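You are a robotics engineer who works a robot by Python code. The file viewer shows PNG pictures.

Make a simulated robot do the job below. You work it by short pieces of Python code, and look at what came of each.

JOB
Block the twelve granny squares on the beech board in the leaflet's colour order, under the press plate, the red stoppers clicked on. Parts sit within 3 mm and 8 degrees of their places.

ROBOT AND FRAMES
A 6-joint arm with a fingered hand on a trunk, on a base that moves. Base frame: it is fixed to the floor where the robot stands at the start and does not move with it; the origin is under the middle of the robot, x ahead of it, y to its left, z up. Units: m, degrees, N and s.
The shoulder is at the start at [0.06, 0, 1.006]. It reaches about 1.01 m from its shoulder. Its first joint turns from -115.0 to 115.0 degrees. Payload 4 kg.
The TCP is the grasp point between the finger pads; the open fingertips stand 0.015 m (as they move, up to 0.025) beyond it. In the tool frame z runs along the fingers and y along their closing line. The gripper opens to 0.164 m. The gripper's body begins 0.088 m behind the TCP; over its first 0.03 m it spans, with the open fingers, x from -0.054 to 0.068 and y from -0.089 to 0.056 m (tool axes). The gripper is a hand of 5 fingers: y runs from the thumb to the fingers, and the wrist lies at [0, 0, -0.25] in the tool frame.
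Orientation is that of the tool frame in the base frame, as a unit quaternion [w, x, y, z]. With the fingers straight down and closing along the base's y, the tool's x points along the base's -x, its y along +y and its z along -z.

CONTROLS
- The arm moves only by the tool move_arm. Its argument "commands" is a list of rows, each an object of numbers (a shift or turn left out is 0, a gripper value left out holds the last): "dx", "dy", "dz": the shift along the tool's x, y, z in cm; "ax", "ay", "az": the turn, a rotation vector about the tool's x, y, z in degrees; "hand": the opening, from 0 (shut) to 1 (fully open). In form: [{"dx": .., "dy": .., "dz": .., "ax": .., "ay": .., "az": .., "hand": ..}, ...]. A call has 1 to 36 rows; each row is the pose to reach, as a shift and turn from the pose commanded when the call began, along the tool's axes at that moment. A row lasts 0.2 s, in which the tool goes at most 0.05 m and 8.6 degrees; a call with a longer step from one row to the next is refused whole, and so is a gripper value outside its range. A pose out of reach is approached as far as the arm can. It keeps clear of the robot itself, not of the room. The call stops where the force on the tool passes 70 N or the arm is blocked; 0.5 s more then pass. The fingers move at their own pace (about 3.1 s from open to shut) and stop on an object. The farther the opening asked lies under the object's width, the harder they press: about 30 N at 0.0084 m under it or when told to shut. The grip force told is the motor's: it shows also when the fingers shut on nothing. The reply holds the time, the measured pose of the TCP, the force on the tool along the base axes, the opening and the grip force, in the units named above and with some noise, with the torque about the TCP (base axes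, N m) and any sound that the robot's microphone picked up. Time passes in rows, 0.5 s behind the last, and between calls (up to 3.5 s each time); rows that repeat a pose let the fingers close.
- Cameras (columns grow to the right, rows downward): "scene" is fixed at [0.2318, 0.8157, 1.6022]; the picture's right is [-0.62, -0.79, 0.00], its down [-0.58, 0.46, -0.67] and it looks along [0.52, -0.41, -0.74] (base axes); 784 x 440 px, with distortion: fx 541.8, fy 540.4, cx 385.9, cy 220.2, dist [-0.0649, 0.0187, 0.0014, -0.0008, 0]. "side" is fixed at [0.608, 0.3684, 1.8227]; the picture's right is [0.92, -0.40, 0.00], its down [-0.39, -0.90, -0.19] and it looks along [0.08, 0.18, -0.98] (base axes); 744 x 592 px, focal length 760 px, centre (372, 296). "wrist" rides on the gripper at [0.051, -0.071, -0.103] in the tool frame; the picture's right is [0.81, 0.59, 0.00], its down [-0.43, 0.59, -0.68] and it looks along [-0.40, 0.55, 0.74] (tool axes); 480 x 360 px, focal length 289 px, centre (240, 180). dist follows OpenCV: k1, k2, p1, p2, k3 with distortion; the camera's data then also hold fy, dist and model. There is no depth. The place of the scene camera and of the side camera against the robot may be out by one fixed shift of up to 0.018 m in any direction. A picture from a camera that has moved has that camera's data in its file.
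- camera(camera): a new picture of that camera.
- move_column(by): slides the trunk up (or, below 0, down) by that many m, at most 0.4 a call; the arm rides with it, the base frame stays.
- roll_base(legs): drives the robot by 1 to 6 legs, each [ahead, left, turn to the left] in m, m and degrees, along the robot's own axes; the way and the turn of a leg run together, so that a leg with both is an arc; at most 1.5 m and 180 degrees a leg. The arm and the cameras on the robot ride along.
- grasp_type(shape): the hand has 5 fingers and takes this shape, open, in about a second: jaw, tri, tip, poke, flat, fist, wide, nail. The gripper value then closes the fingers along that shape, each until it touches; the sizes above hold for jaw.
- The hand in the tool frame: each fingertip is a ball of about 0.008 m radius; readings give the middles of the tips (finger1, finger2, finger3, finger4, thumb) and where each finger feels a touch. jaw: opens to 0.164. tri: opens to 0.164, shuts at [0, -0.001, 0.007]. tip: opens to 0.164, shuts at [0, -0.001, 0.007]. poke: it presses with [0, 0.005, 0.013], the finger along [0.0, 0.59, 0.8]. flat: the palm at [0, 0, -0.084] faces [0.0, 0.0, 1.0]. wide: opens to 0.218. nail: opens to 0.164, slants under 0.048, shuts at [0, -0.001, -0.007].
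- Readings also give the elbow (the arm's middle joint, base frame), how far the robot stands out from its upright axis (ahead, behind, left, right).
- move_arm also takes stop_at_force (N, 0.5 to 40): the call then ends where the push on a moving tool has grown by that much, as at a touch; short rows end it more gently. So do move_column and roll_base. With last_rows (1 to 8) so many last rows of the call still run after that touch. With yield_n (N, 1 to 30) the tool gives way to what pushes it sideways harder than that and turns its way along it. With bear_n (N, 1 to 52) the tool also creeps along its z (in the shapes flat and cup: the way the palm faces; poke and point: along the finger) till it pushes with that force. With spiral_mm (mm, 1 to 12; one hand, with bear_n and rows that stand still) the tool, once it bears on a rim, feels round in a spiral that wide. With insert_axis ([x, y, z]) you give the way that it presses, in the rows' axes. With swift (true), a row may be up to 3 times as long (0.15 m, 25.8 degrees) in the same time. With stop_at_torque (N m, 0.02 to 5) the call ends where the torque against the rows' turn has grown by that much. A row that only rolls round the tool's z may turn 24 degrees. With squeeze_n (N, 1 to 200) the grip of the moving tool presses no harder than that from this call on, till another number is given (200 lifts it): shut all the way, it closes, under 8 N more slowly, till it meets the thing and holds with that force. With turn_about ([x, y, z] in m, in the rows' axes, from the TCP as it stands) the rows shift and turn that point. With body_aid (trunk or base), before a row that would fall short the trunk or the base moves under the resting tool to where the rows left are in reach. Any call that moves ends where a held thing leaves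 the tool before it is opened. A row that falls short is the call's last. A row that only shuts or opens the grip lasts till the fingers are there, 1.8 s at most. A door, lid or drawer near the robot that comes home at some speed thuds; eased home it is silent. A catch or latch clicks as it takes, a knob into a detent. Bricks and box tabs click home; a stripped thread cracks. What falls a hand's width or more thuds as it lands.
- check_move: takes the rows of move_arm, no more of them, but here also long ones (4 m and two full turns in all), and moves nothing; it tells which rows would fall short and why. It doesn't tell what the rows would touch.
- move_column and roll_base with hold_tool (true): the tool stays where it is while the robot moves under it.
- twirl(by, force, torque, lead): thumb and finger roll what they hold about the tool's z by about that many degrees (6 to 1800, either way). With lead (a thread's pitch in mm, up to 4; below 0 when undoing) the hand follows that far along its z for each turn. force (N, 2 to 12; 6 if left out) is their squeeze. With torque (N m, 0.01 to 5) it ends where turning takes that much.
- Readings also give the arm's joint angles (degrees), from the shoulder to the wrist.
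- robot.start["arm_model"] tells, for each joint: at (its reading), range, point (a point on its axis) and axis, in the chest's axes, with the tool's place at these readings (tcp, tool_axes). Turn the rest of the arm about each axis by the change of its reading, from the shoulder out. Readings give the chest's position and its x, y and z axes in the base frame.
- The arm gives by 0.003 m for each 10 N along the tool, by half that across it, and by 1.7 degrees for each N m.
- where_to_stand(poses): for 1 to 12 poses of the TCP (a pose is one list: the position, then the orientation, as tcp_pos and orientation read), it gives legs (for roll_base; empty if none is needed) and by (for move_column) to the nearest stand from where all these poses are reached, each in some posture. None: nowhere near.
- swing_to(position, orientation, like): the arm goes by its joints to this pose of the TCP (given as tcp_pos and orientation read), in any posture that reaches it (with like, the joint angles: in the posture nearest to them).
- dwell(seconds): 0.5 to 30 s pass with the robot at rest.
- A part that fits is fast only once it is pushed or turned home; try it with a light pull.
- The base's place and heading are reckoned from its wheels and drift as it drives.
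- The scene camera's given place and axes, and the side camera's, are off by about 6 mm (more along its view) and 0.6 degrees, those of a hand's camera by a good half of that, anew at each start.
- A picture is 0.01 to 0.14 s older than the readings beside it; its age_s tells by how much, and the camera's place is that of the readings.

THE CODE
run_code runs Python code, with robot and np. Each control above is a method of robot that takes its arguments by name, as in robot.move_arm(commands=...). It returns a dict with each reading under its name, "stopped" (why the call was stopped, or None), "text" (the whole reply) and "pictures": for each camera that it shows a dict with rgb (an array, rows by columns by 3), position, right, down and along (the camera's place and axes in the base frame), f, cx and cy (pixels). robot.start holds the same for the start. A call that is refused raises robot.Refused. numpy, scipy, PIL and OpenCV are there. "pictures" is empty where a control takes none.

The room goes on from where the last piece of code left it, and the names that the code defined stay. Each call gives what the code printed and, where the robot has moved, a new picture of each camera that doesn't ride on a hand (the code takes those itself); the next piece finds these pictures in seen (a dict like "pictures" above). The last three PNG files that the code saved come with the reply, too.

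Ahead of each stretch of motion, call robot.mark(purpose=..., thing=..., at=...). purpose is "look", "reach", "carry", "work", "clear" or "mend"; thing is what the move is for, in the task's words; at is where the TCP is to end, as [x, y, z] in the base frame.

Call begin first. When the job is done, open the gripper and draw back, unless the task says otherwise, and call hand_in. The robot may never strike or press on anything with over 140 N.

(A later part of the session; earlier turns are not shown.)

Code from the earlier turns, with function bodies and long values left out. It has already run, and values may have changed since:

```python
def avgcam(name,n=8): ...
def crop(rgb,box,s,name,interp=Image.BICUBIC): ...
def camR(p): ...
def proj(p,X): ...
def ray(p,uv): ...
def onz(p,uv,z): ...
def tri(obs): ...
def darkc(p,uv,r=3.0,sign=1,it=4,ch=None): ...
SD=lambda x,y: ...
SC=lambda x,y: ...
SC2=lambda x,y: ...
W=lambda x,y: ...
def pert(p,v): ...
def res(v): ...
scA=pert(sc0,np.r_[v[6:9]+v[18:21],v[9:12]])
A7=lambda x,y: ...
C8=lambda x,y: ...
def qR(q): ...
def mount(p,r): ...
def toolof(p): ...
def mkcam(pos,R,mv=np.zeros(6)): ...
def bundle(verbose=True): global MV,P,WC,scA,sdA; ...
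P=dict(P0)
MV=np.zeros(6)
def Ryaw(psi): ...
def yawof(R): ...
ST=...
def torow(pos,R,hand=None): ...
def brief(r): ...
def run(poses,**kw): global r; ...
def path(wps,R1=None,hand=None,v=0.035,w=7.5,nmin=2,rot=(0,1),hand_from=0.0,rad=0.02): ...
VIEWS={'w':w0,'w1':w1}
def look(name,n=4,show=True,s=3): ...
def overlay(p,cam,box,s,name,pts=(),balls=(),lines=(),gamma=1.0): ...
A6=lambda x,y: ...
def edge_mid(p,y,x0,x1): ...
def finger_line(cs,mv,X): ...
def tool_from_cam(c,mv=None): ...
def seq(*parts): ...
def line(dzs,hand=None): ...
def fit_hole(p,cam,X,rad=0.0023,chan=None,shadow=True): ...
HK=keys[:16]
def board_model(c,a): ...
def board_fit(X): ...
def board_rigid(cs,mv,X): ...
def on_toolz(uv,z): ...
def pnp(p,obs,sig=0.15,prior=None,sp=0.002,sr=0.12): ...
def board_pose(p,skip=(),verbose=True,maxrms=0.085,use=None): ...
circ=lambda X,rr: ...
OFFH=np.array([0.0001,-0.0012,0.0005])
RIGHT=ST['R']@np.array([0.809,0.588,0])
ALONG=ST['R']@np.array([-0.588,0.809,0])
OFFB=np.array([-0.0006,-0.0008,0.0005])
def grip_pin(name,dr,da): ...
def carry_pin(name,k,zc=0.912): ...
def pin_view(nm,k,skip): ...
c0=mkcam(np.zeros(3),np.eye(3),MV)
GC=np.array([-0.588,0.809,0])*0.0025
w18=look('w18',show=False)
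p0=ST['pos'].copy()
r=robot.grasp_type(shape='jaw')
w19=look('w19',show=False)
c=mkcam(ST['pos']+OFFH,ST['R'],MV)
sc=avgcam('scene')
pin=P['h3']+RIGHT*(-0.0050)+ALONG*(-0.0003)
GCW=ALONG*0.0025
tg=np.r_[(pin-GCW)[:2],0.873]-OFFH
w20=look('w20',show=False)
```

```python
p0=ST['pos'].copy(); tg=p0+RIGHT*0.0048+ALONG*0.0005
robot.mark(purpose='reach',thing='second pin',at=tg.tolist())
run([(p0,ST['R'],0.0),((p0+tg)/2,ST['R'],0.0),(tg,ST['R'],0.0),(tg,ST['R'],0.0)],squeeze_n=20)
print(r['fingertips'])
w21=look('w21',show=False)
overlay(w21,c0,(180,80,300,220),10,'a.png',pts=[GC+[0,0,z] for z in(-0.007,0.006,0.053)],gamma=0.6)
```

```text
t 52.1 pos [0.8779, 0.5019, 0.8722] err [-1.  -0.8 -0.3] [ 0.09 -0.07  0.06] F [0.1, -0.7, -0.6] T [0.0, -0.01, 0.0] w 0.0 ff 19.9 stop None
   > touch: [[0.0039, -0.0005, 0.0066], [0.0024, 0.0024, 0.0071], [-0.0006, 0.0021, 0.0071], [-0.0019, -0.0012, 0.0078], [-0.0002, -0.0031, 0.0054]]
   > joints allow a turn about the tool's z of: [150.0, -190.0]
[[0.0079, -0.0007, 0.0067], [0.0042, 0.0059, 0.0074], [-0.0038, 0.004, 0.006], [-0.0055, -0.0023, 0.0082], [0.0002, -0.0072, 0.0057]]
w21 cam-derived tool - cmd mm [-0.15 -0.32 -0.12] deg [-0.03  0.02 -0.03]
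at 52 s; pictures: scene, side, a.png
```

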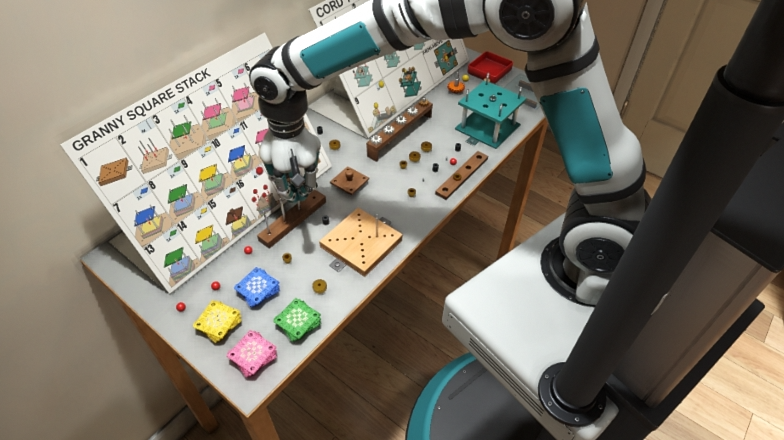

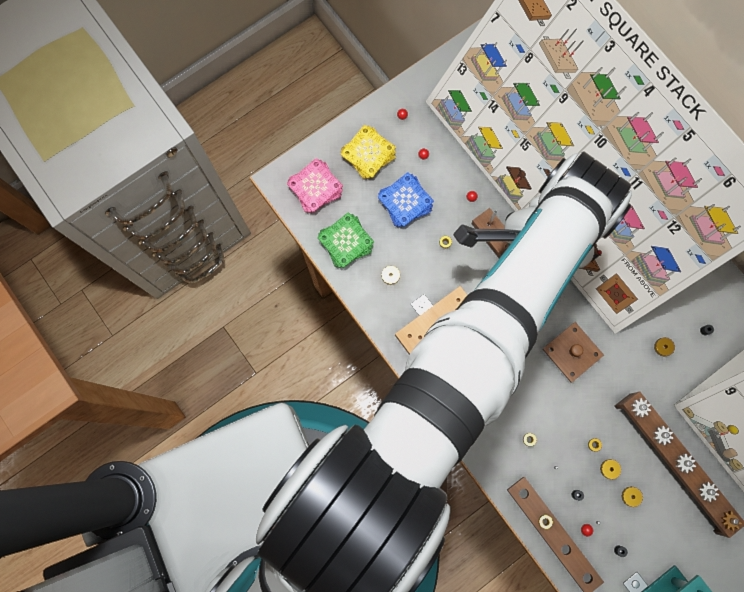

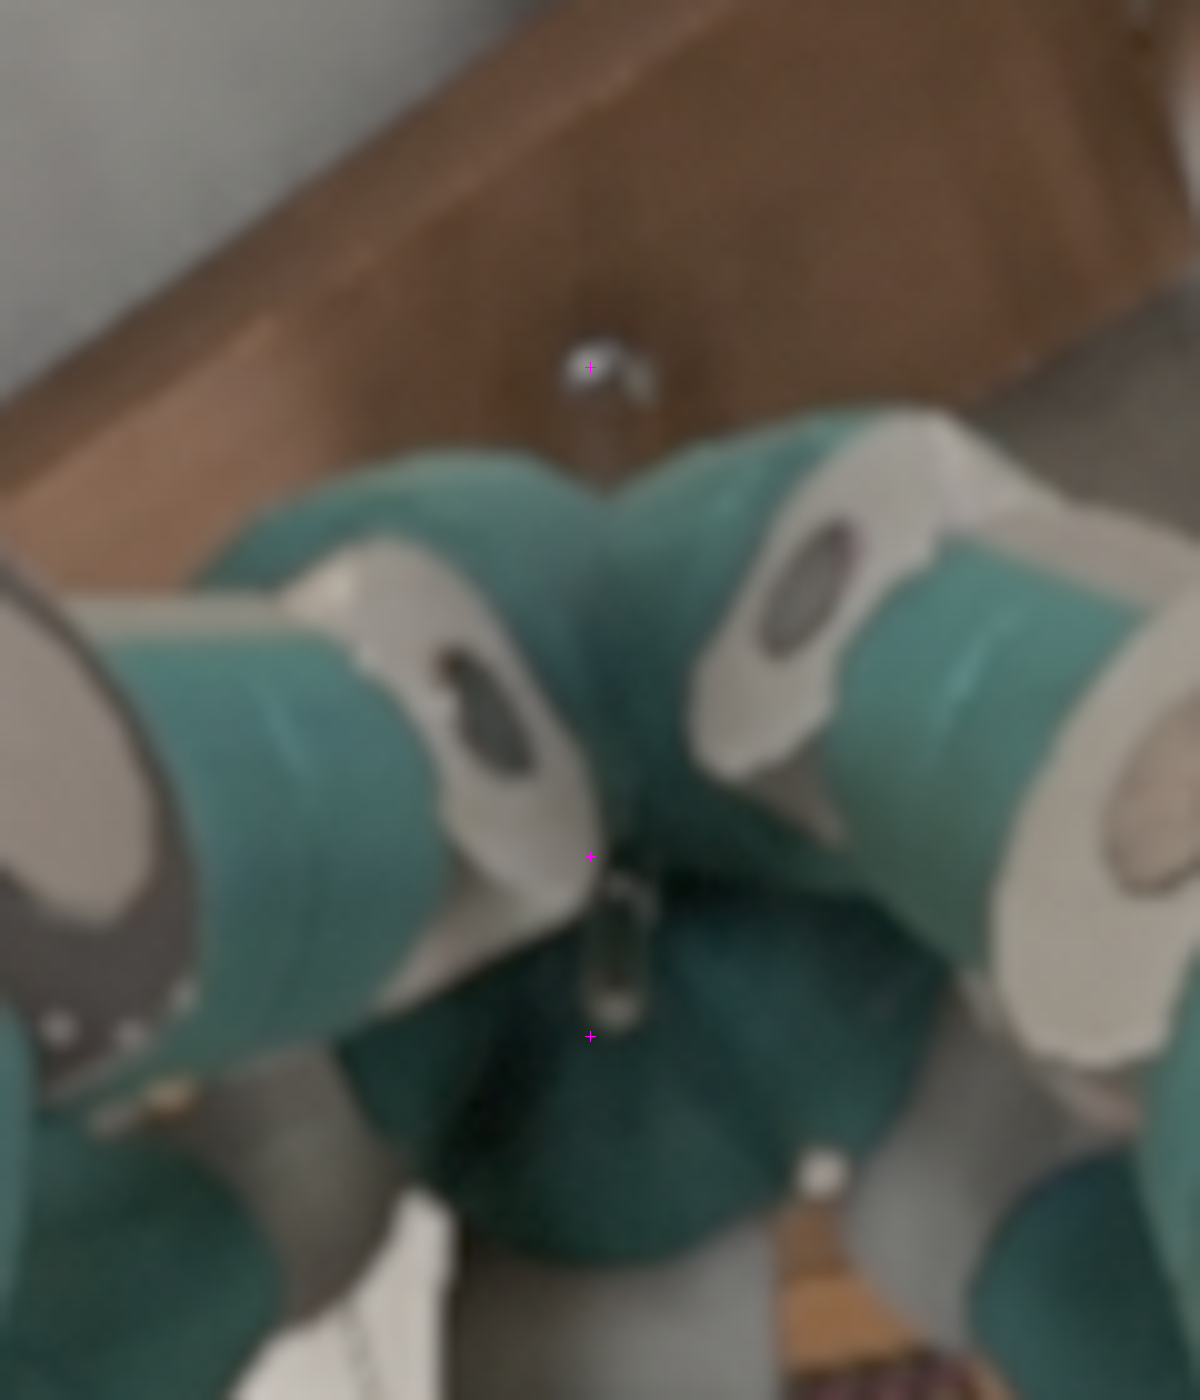

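```python
GCJ=np.array([0.809,0.588,0])*0.0009+np.array([-0.588,0.809,0])*0.0012
def carry_pin(name,k,zc=0.912,pre=np.zeros(3)):
    p0=ST['pos']+pre; tg=np.r_[(P[k]-ST['R']@GCJ)[:2],0.889]-OFFB
    robot.mark(purpose='carry',thing=name,at=tg.tolist())
    run(seq(lambda:[(p0+[0,0,z],ST['R'],None) for z in(0.001,0.005,0.012,0.020,0.028)],lambda:path([np.r_[p0[:2],zc],np.r_[tg[:2],zc],tg+[0,0,0.012]],v=0.03,rad=0.012),lambda:line([-0.005,-0.009,-0.011,-0.012])))
def pin_view(nm,k,skip):
    w=look(nm,show=False); board_pose(w,skip=skip)
    pos,R=w['fit']
    overlay(w,w['cam'],(140,0,400,200),5,'a.png',pts=[P[k] for k in HK],gamma=0.6)
    overlay(w,w['cam'],(222,85,257,125),30,'b.png',pts=[P[k]]+[pos+R@(GCJ+[0,0,z]) for z in (0.06,0.065)],lines=[circ(P[k],0.0023)],gamma=0.6)
    print('hole px',proj(w['cam'],P[k]),'hole-tool mm right/along/z',np.round(np.array([(P[k]-pos)@RIGHT,(P[k]-pos)@ALONG,(P[k]-pos)[2]])*1e3,2))
    return w
carry_pin('second pin','D1',pre=ALONG*0.002)
w22=pin_view('w22','D1',['C1'])
```

```text
t 56.0 pos [0.7211, 0.4651, 0.8889] err [-2.1 -1.3  0.4] [ 0.09 -0.07  0.06] F [0.1, -0.1, 0.2] T [0.03, 0.0, 0.0] w 0.0 ff 19.8 stop None
   > touch: [[0.0042, -0.0035, 0.0068], [0.003, 0.0037, 0.0069], -, -, -]
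   > joints allow a turn about the tool's z of: [150.0, -190.0]
w22 cam-derived tool - cmd mm [-1.4  -1.6   1.29] deg [ 0.04 -0.01 -0.12]
Traceback (most recent call last):
  File "code19", line 21, in board_pose
    pos,R,e=pnp(p,obs)
            ~~~^^^^^^^
  File "code19", line 9, in pnp
    s=least_squares(f,np.zeros(6),x_scale=1e-3,loss='soft_l1',f_scale=1.5)
  File "code19", line 8, in f
    return np.r_[((proj(c,X)-uv)/sig).ravel(),v[:3]/sp,v[3:]/np.radians(sr)]
                   ~~~~^^^^^
  File "code3", line 8, in proj
    X=np.atleast_2d(X); c=(X-p['position'])@camR(p)
                           ~^~~~~~~~~~~~~~
ValueError: operands could not be broadcast together with shapes (1,0) (3,)
at 56 s; pictures: scene, side
```

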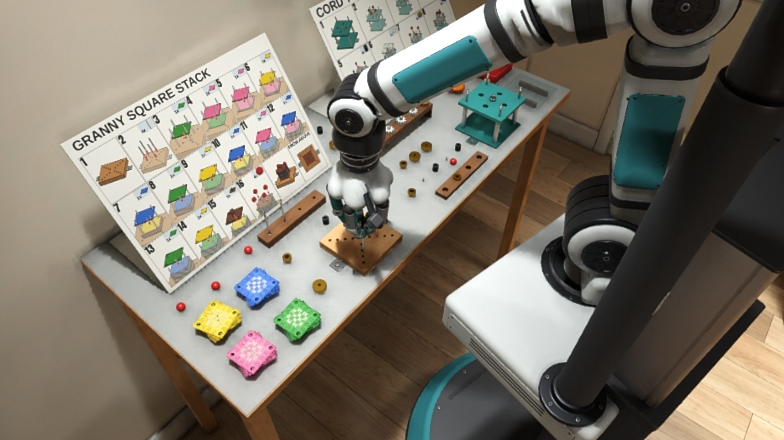

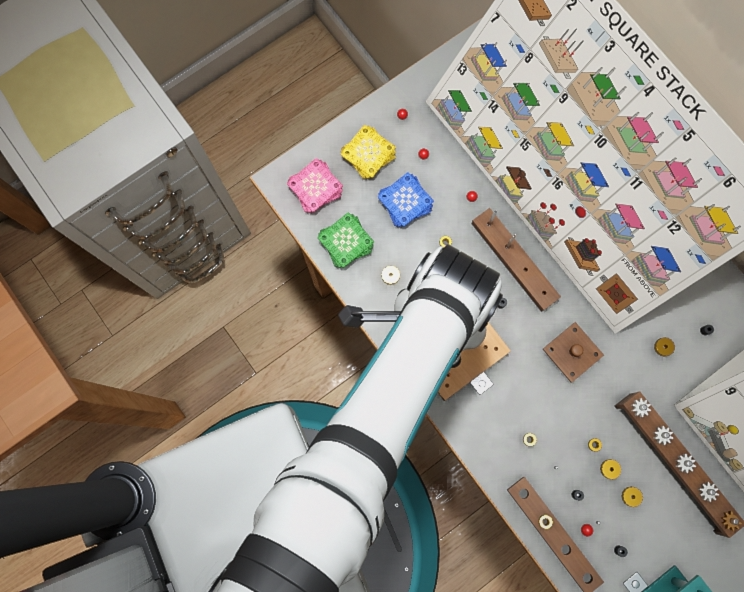

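```python
w22=VIEWS['w22']; print(r['fingertips'])
c=mkcam(ST['pos']+OFFB,ST['R'],MV)
overlay(w22,c,(120,0,360,240),6,'a.png',pts=[P[k] for k in HK],gamma=0.6)
sc=avgcam('scene'); crop(sc['rgb'],(310,170,410,280),10,'b.png')
```

```text
[[0.0069, -0.0052, 0.0062], [0.0056, 0.0074, 0.0081], [-0.0018, 0.0064, 0.0055], [-0.0042, 0.0, 0.0072], [-0.0004, -0.0048, 0.0059]]
at 56 s; pictures: a.png, b.png
```

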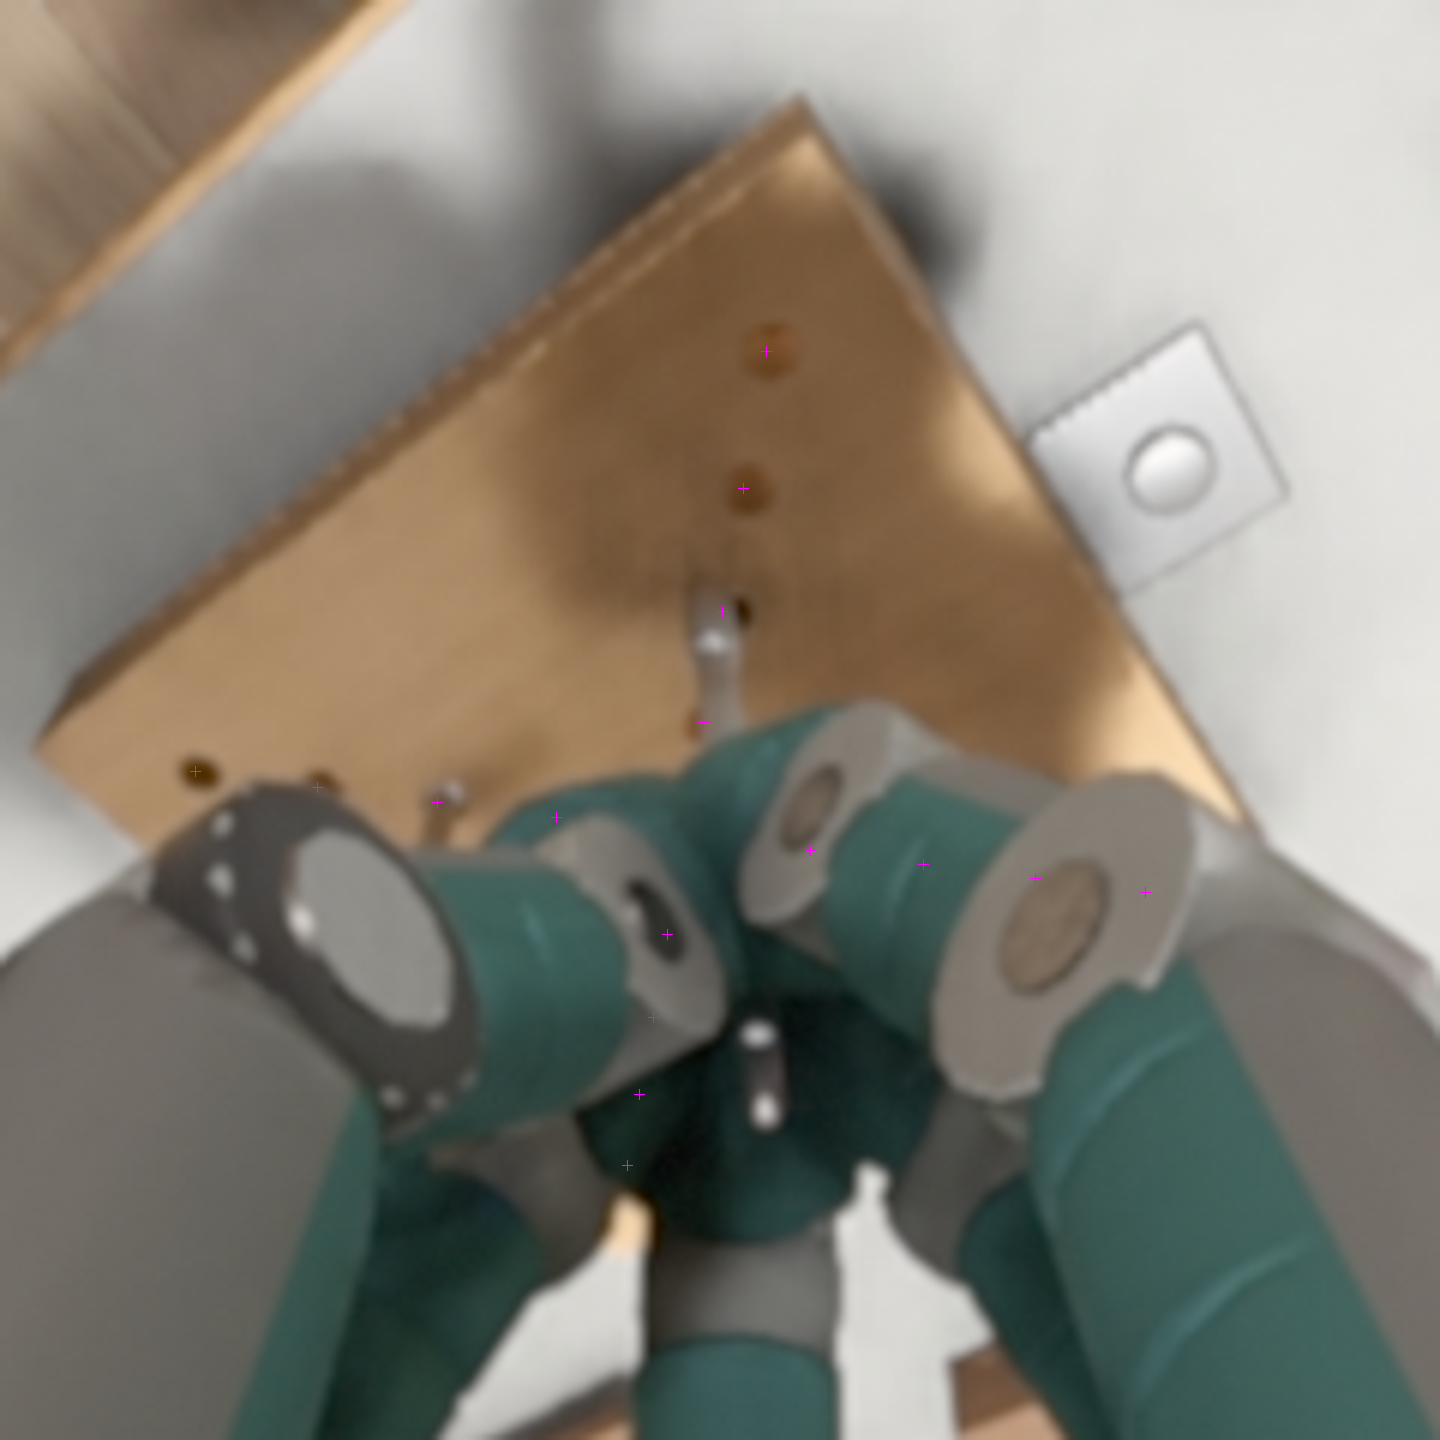

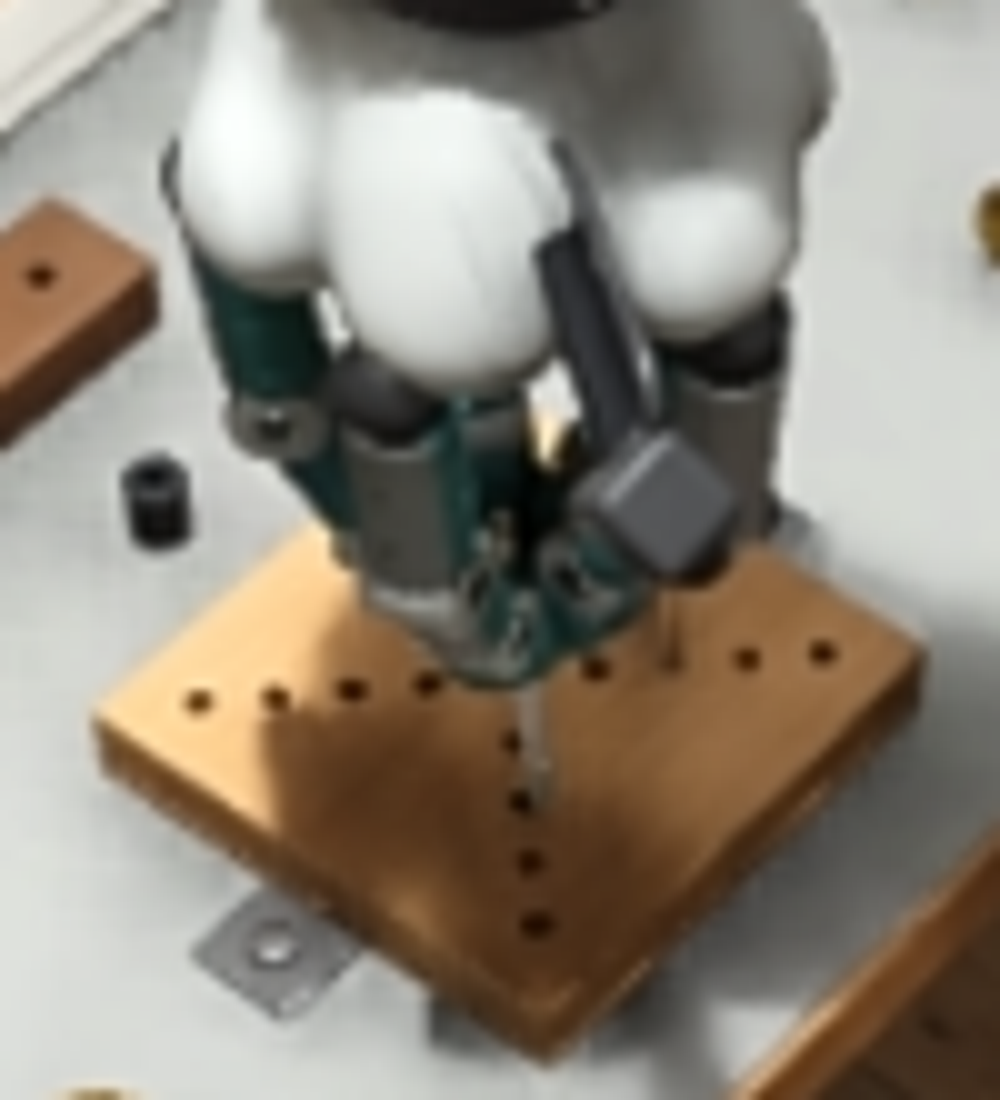

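```python
obs=[(P[k],darkc(w22,proj(c,P[k])[0]+[0.6,0],r=4.5,ch=[0,0.5,0.5])) for k in('D3','D2','C3')]
pos,R,e=pnp(w22,obs,sig=0.25,prior=(ST['pos']+OFFB,ST['R']),sp=0.001,sr=0.08); print(np.round((pos-ST['pos'])*1e3,2),e)
w22['cam']=mkcam(pos,R,MV)
overlay(w22,w22['cam'],(222,85,257,125),30,'a.png',pts=[P['D1']],lines=[circ(P['D1'],0.0023)],gamma=0.6)
cand=[pos+R@on_toolz(np.array([239.,100.8]),z) for z in(0.060,0.063,0.066,0.069)]
overlay(sc,scA,(350,232,378,260),36,'b.png',pts=[P['D1']]+cand,gamma=0.6)
for x in cand: print(np.round(np.array([(P['D1']-x)@RIGHT,(P['D1']-x)@ALONG,(P['D1']-x)[2]])*1e3,2))
```

```text
[-1.41 -0.76  0.87] [[ 0.1848924  -0.13970782]
 [-0.25145848  0.00818675]
 [ 0.0274251   0.14577286]]
[  1.22   6.56 -10.02]
[ 1.22  5.   -7.02]
[ 1.22  3.44 -4.02]
[ 1.22  1.88 -1.02]
at 56 s; pictures: a.png, b.png
```

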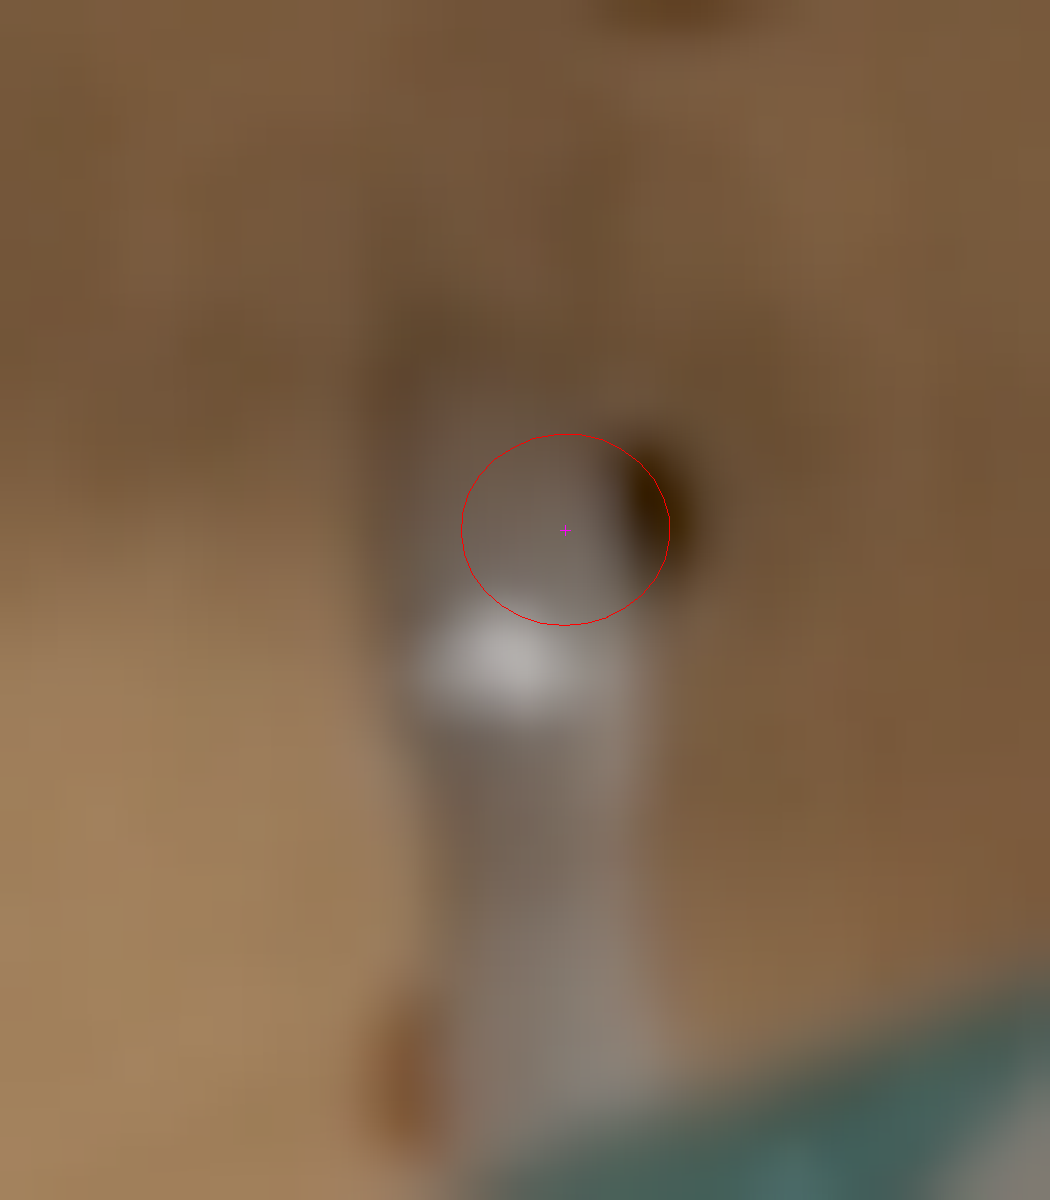

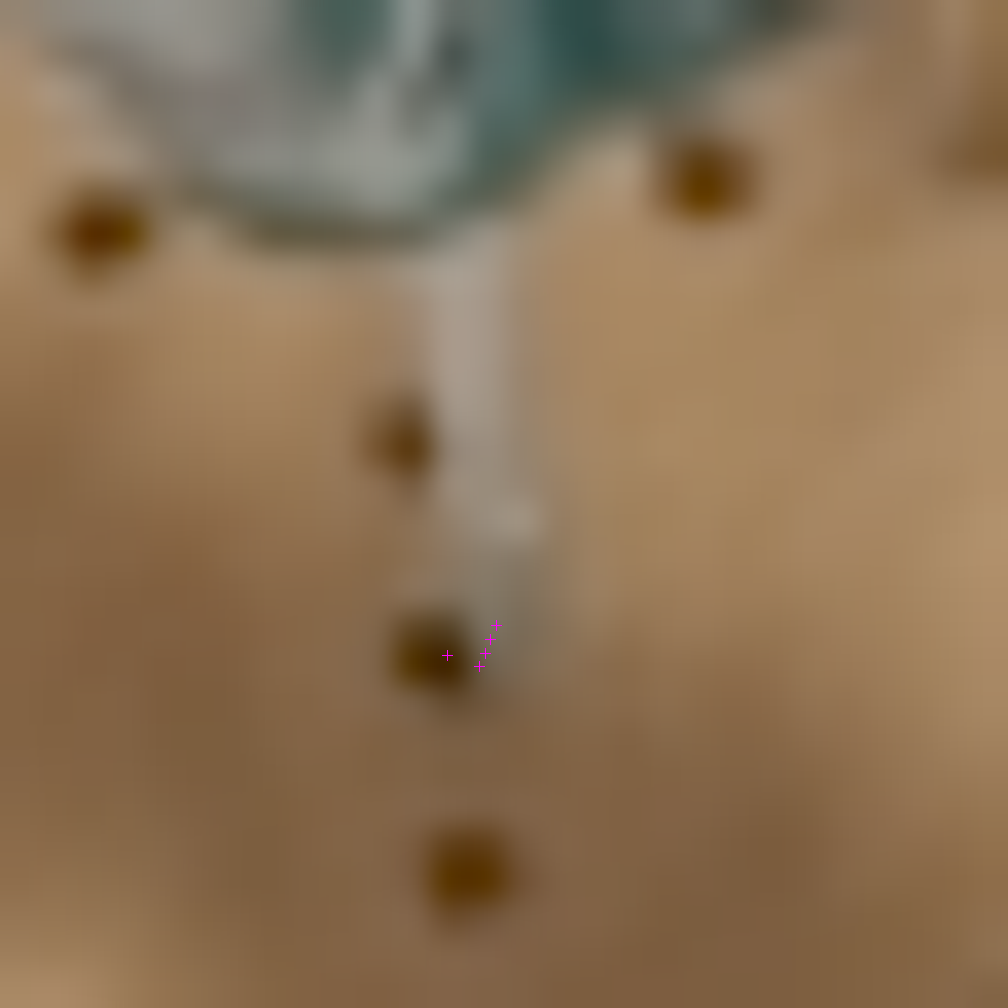

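```python
tg=ST['pos']+RIGHT*0.0011+ALONG*0.0047; z0=ST['pos'][2]-0.007
robot.mark(purpose='carry',thing='second pin',at=[tg[0],tg[1],z0-0.005])
zs=[0.006,0.004,0.0025,0.0012,0.0002,-0.0008,-0.0018,-0.003,-0.0045]
run([(np.r_[tg[:2],z0+z],ST['R'],None) for z in zs],stop_at_force=2.5)
print(z0,r['fingertips'])
def few_pose(w,ks,guess=None,rr=4.5):
    guess=w['st']['pos']+OFFB if guess is None else guess
    c=mkcam(guess,w['st']['R'],MV)
    for it in range(2):
        obs=[(P[k],darkc(w,proj(c,P[k])[0],r=rr,ch=[0,0.5,0.5])) for k in ks]
        pos,R,e=pnp(w,obs,sig=0.25,prior=(guess,w['st']['R']),sp=0.0012,sr=0.08); c=mkcam(pos,R,MV)
    print('tool',np.round(pos,5),'-cmd',np.round((pos-w['st']['pos'])*1e3,2),'res',np.round(np.abs(e).max(),2)); w['cam']=c; w['fit']=(pos,R); return pos,R
w23=look('w23',show=False); few_pose(w23,('D3','D2','C3'),guess=w23['tool'][0] if r['stopped'] else None)
overlay(w23,w23['cam'],(222,85,257,125),30,'a.png',pts=[P['D1']],lines=[circ(P['D1'],0.0023)],gamma=0.6)
overlay(w23,w23['cam'],(180,60,300,200),9,'b.png',pts=[P[k] for k in HK],gamma=0.6)
```

```text
t 58.2 pos [0.7261, 0.4645, 0.8818] err [-1.8 -1.1  4.8] [ 0.09 -0.07  0.06] F [0.1, 0.7, -1.3] T [0.0, 0.0, 0.0] w 0.0 ff 19.4 stop stopped in row 9: the force on the tool changed by as much as was asked; the commanded pose now lies on the row's line, as far along as the tool got
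   > touch: [[0.0037, -0.0022, 0.0055], [0.003, 0.0053, 0.0073], -, -, -]
   > joints allow a turn about the tool's z of: [150.0, -190.0]
   > stopped in row 9: the force on the tool changed by as much as was asked; the commanded pose now lies on the row's line, as far along as the tool got
0.8815000000000001 [[0.0064, -0.0038, 0.0059], [0.0055, 0.0084, 0.0083], [-0.0024, 0.0065, 0.007], [-0.0042, 0.0, 0.0072], [0.0003, -0.0062, 0.0056]]
w23 cam-derived tool - cmd mm [ 0.66  0.09 -1.29] deg [ 0.1  -0.06 -0.23]
tool [0.72624 0.46481 0.88123] -cmd [ 0.14  0.31 -0.57] res 0.62
at 58 s; pictures: scene, side, a.png, b.png
```

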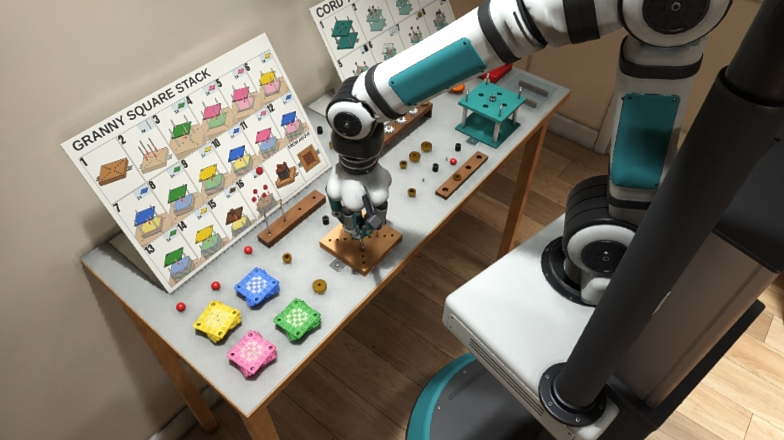

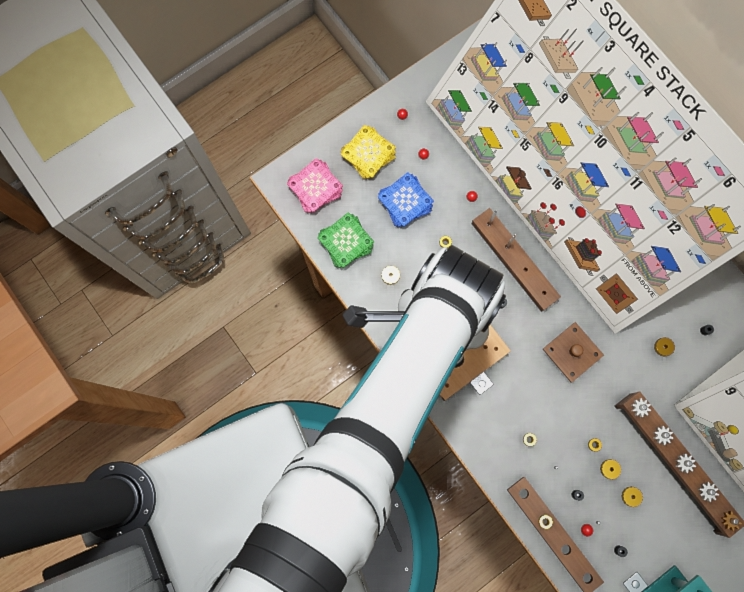

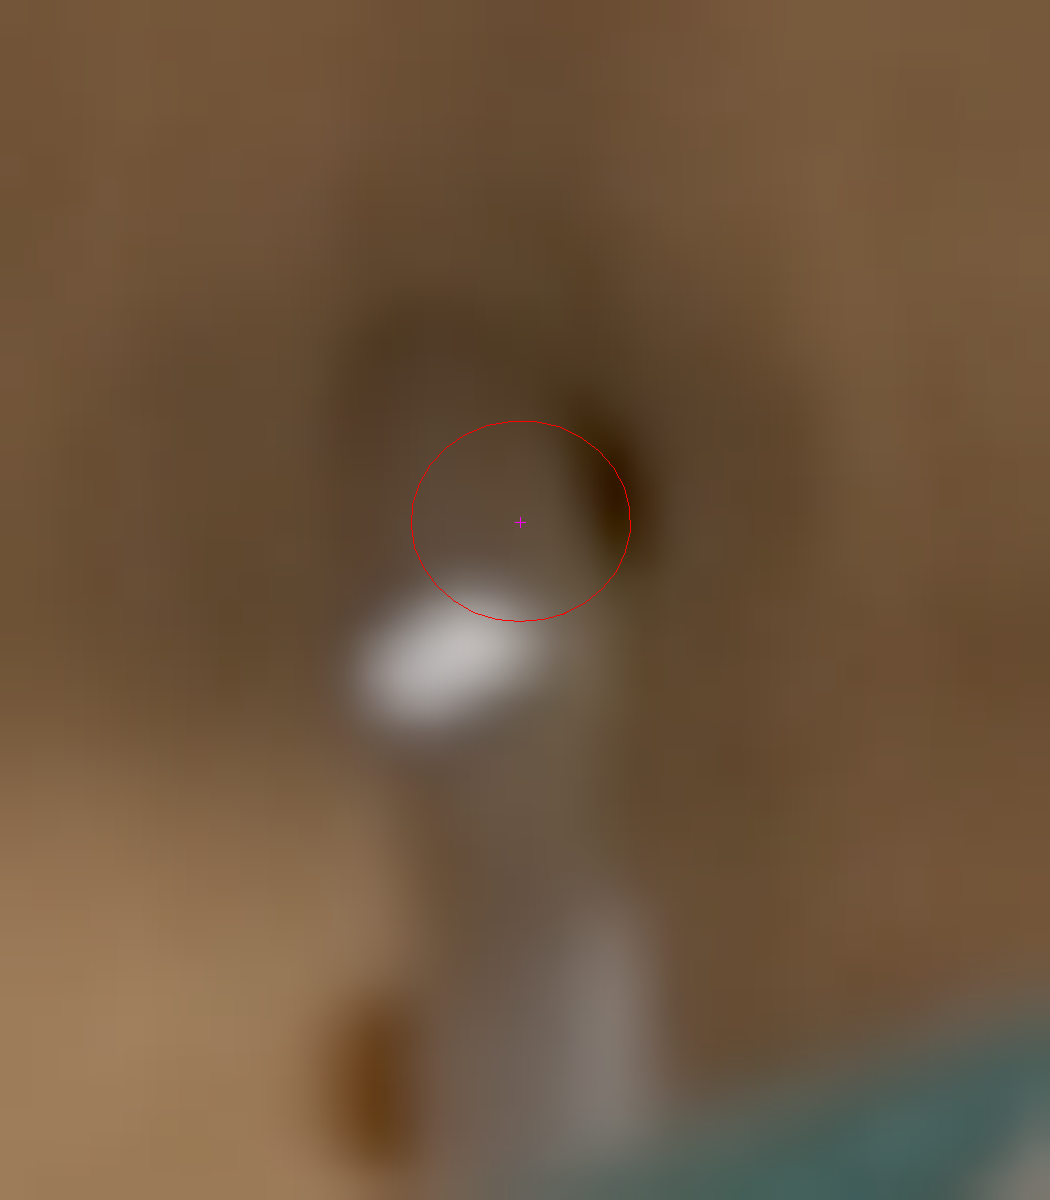

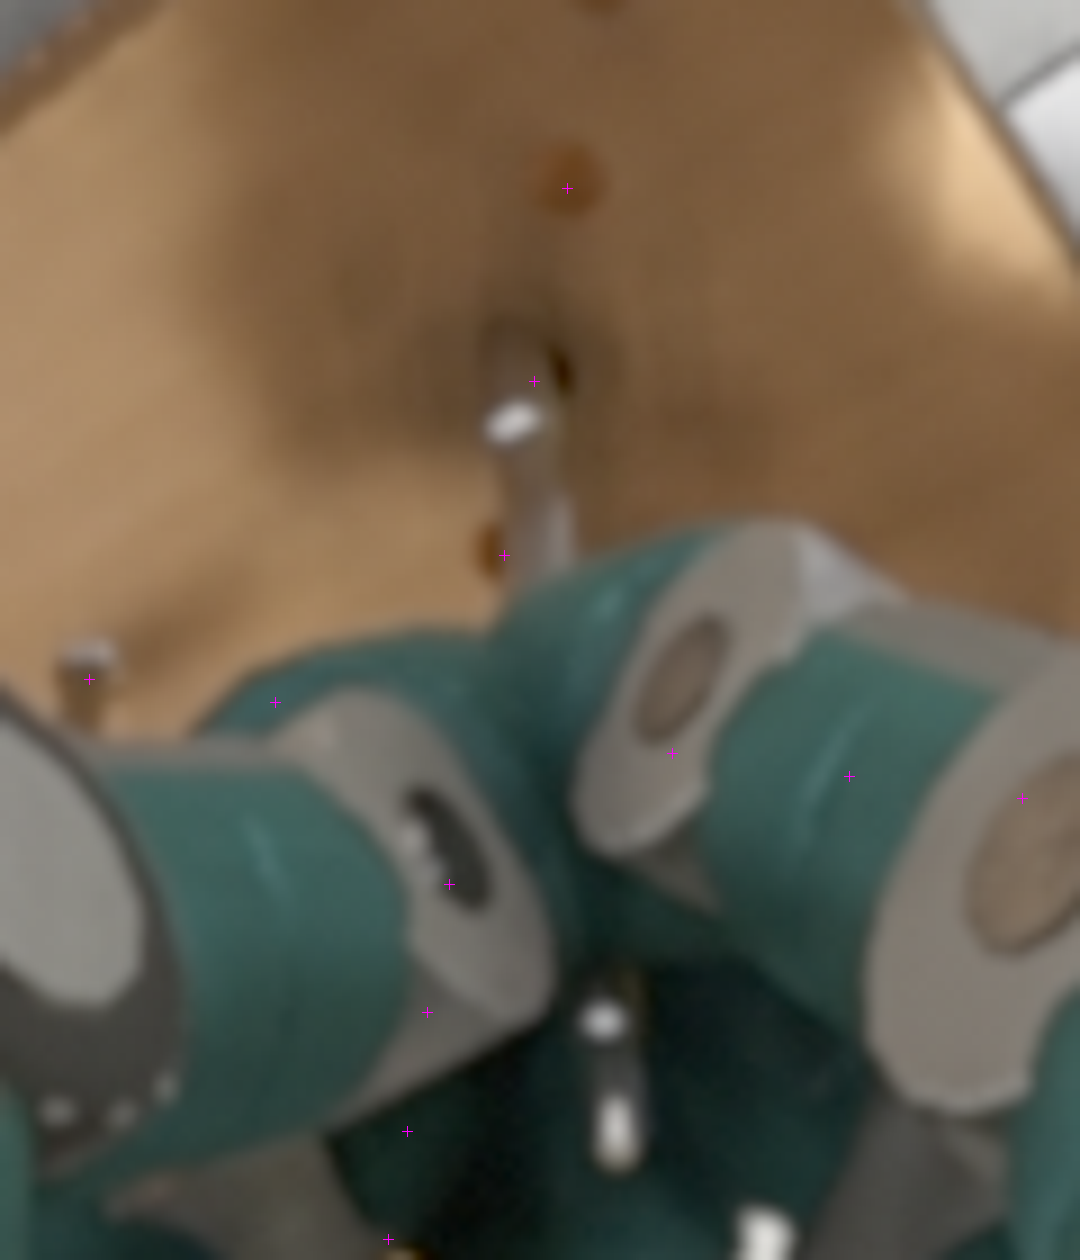

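```python
ST['pos']=np.r_[ST['aim'][0][:2],0.8810]
p0=ST['pos'].copy(); tg=p0+RIGHT*0.0017+ALONG*0.0013
robot.mark(purpose='mend',thing='second pin',at=(tg-[0,0,0.005]).tolist())
poses=[(p0+[0,0,0.0018],ST['R'],None),(tg+[0,0,0.002],ST['R'],None)]+[(tg+[0,0,z],ST['R'],None) for z in(0.0012,0,-0.0012,-0.0024,-0.0036,-0.005)]
run(poses,stop_at_force=3)
print(r['fingertips'])
w24=look('w24',show=False); few_pose(w24,('D3','D2','C3'),guess=w24['tool'][0] if r['stopped'] else None)
overlay(w24,w24['cam'],(222,85,257,125),30,'a.png',pts=[P['D1']],lines=[circ(P['D1'],0.0023)],gamma=0.6)
overlay(w24,w24['cam'],(180,60,300,200),9,'b.png',pts=[P[k] for k in HK],gamma=0.6)
```

```text
t 60.2 pos [0.7281, 0.4655, 0.8798] err [-1.7 -1.1  3.8] [ 0.09 -0.07  0.06] F [0.4, 0.3, 1.4] T [0.02, 0.02, -0.02] w 0.0 ff 19.8 stop stopped in row 7: the force on the tool changed by as much as was asked; the commanded pose now lies on the row's line, as far along as the tool got
   > touch: [[0.004, -0.0008, 0.006], [0.0014, 0.0059, 0.0084], -, -, -]
   > joints allow a turn about the tool's z of: [150.0, -190.0]
   > stopped in row 7: the force on the tool changed by as much as was asked; the commanded pose now lies on the row's line, as far along as the tool got
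[[0.0064, -0.0038, 0.0059], [0.0055, 0.0084, 0.0083], [-0.0024, 0.0065, 0.007], [-0.0042, 0.0, 0.0072], [-0.0002, -0.0054, 0.0046]]
w24 cam-derived tool - cmd mm [ 0.43 -1.76  0.26] deg [ 0.05  0.07 -0.06]
tool [0.72889 0.46515 0.88093] -cmd [ 0.79 -0.35  1.13] res 0.7
at 60 s; pictures: scene, side, a.png, b.png
```

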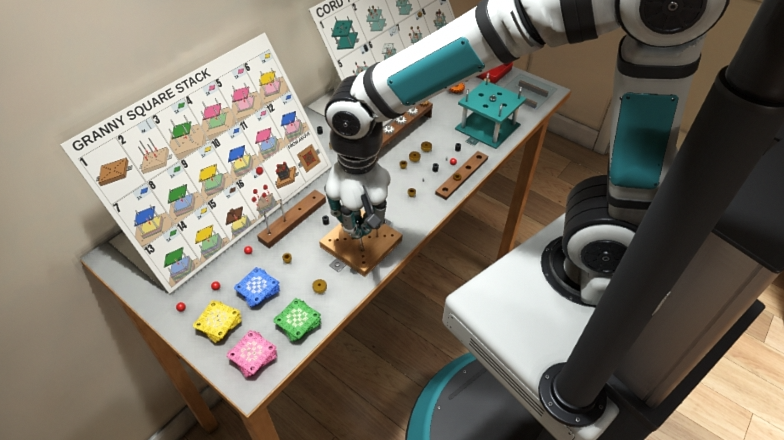

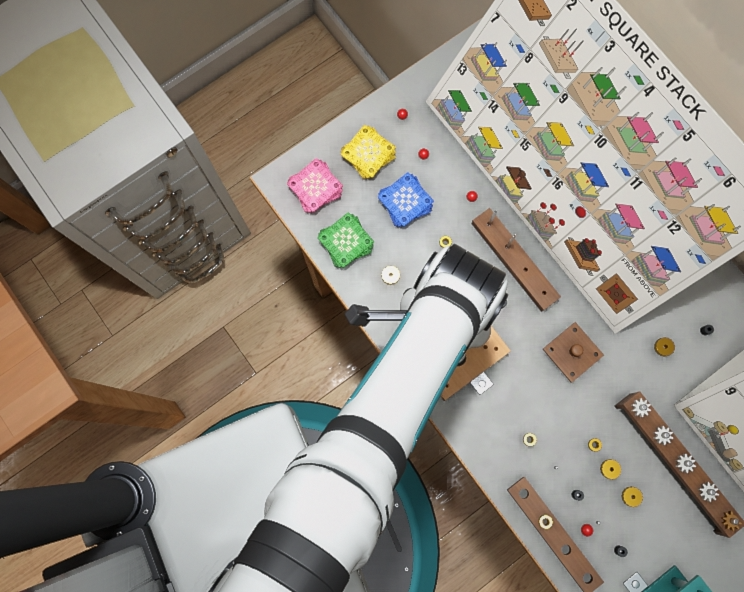

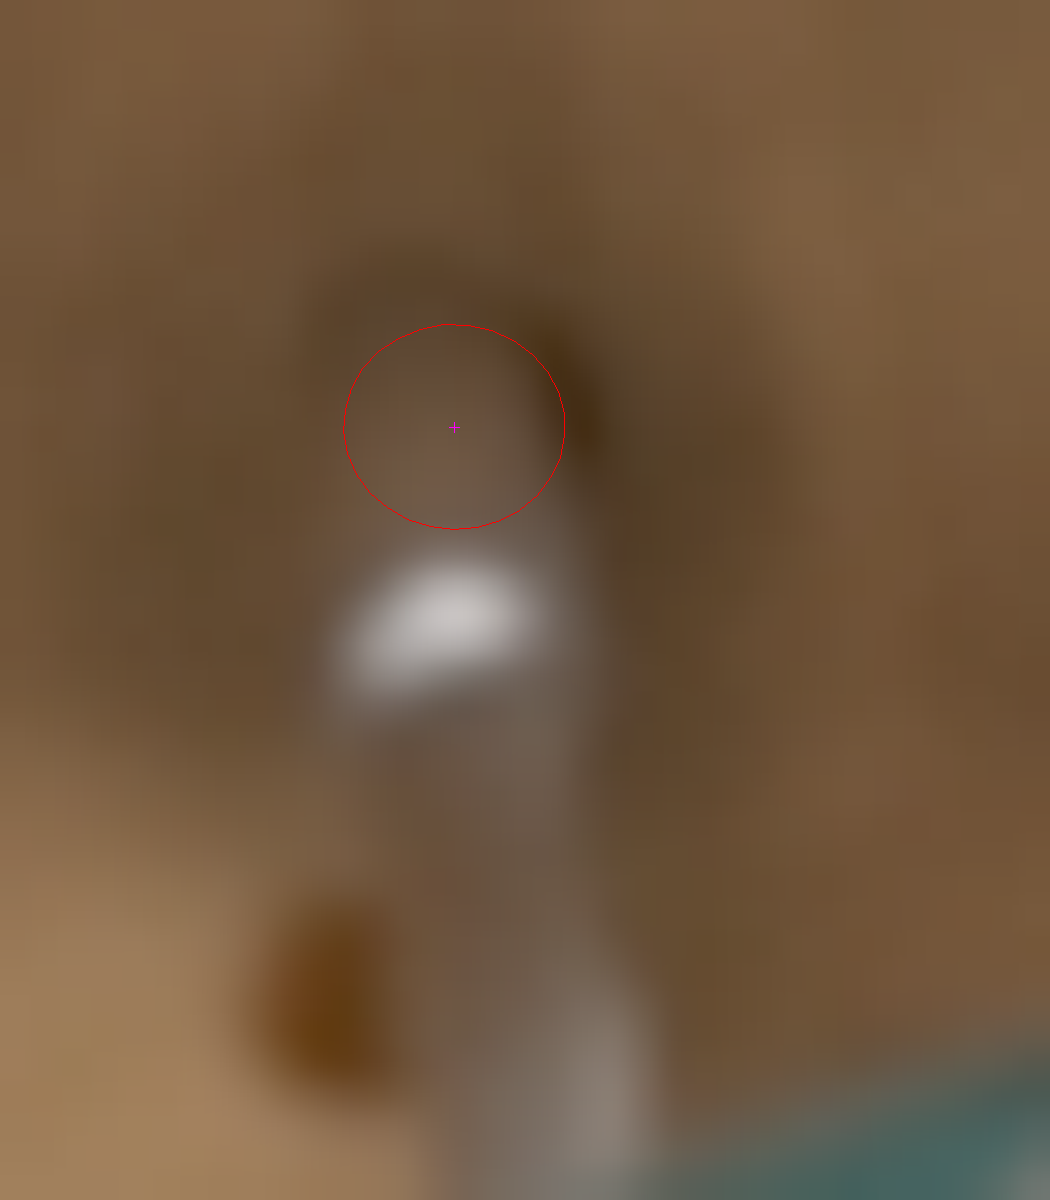

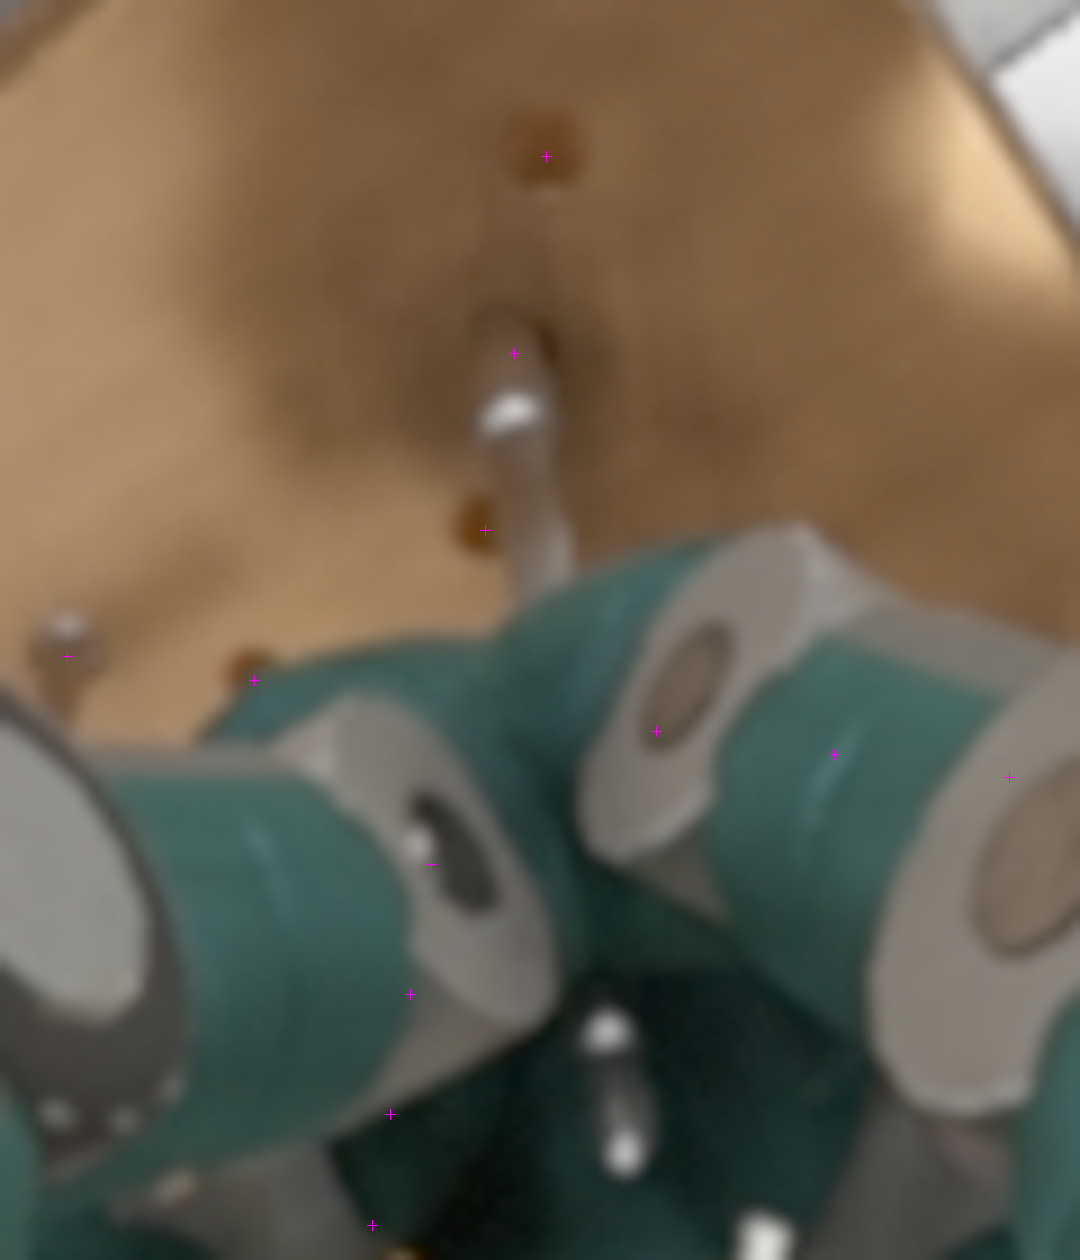

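```python
ST['pos']=np.r_[ST['aim'][0][:2],0.8797]
p0=ST['pos'].copy(); dl=RIGHT*(-0.0050)+ALONG*(-0.0068)
robot.mark(purpose='work',thing='second pin',at=(p0+dl-[0,0,0.005]).tolist())
poses=[(p0+dl*f+[0,0,-z],ST['R'],None) for f,z in((0.05,0.0007),(0.25,0.0012),(0.5,0.0016),(0.75,0.002),(1,0.0025),(1,0.0035),(1,0.005))]
run(poses,stop_at_force=6)
print(r['fingertips'])
w25=look('w25',show=False); few_pose(w25,('D3','D2','C3'),guess=w25['tool'][0] if r['stopped'] else None)
overlay(w25,w25['cam'],(222,90,257,130),30,'a.png',pts=[P['D1']],lines=[circ(P['D1'],0.0023)],gamma=0.6)
overlay(w25,w25['cam'],(180,60,300,200),9,'b.png',pts=[P[k] for k in HK],gamma=0.6)
```

```text
t 61.8 pos [0.725, 0.465, 0.8804] err [3.5 0.3 5.7] [ 0.36 -0.29 -0.1 ] F [0.2, 0.1, 2.6] T [0.03, 0.01, 0.02] w 0.0 ff 20.0 stop stopped in row 5: the force on the tool changed by as much as was asked; the commanded pose now lies on the row's line, as far along as the tool got
   > touch: [[0.004, -0.0025, 0.0064], [0.002, 0.0063, 0.0074], -, -, -]
   > joints allow a turn about the tool's z of: [150.0, -190.0]
   > stopped in row 5: the force on the tool changed by as much as was asked; the commanded pose now lies on the row's line, as far along as the tool got
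[[0.0071, -0.0028, 0.0069], [0.0055, 0.0084, 0.0083], [-0.0024, 0.0065, 0.007], [-0.005, -0.0006, 0.0069], [-0.0002, -0.0054, 0.0046]]
w25 cam-derived tool - cmd mm [-0.79 -1.4   0.17] deg [ 0.14 -0.33 -0.14]
tool [0.72498 0.46486 0.88082] -cmd [-0.02 -0.14  0.42] res 0.47
at 62 s; pictures: scene, side, a.png, b.png
```

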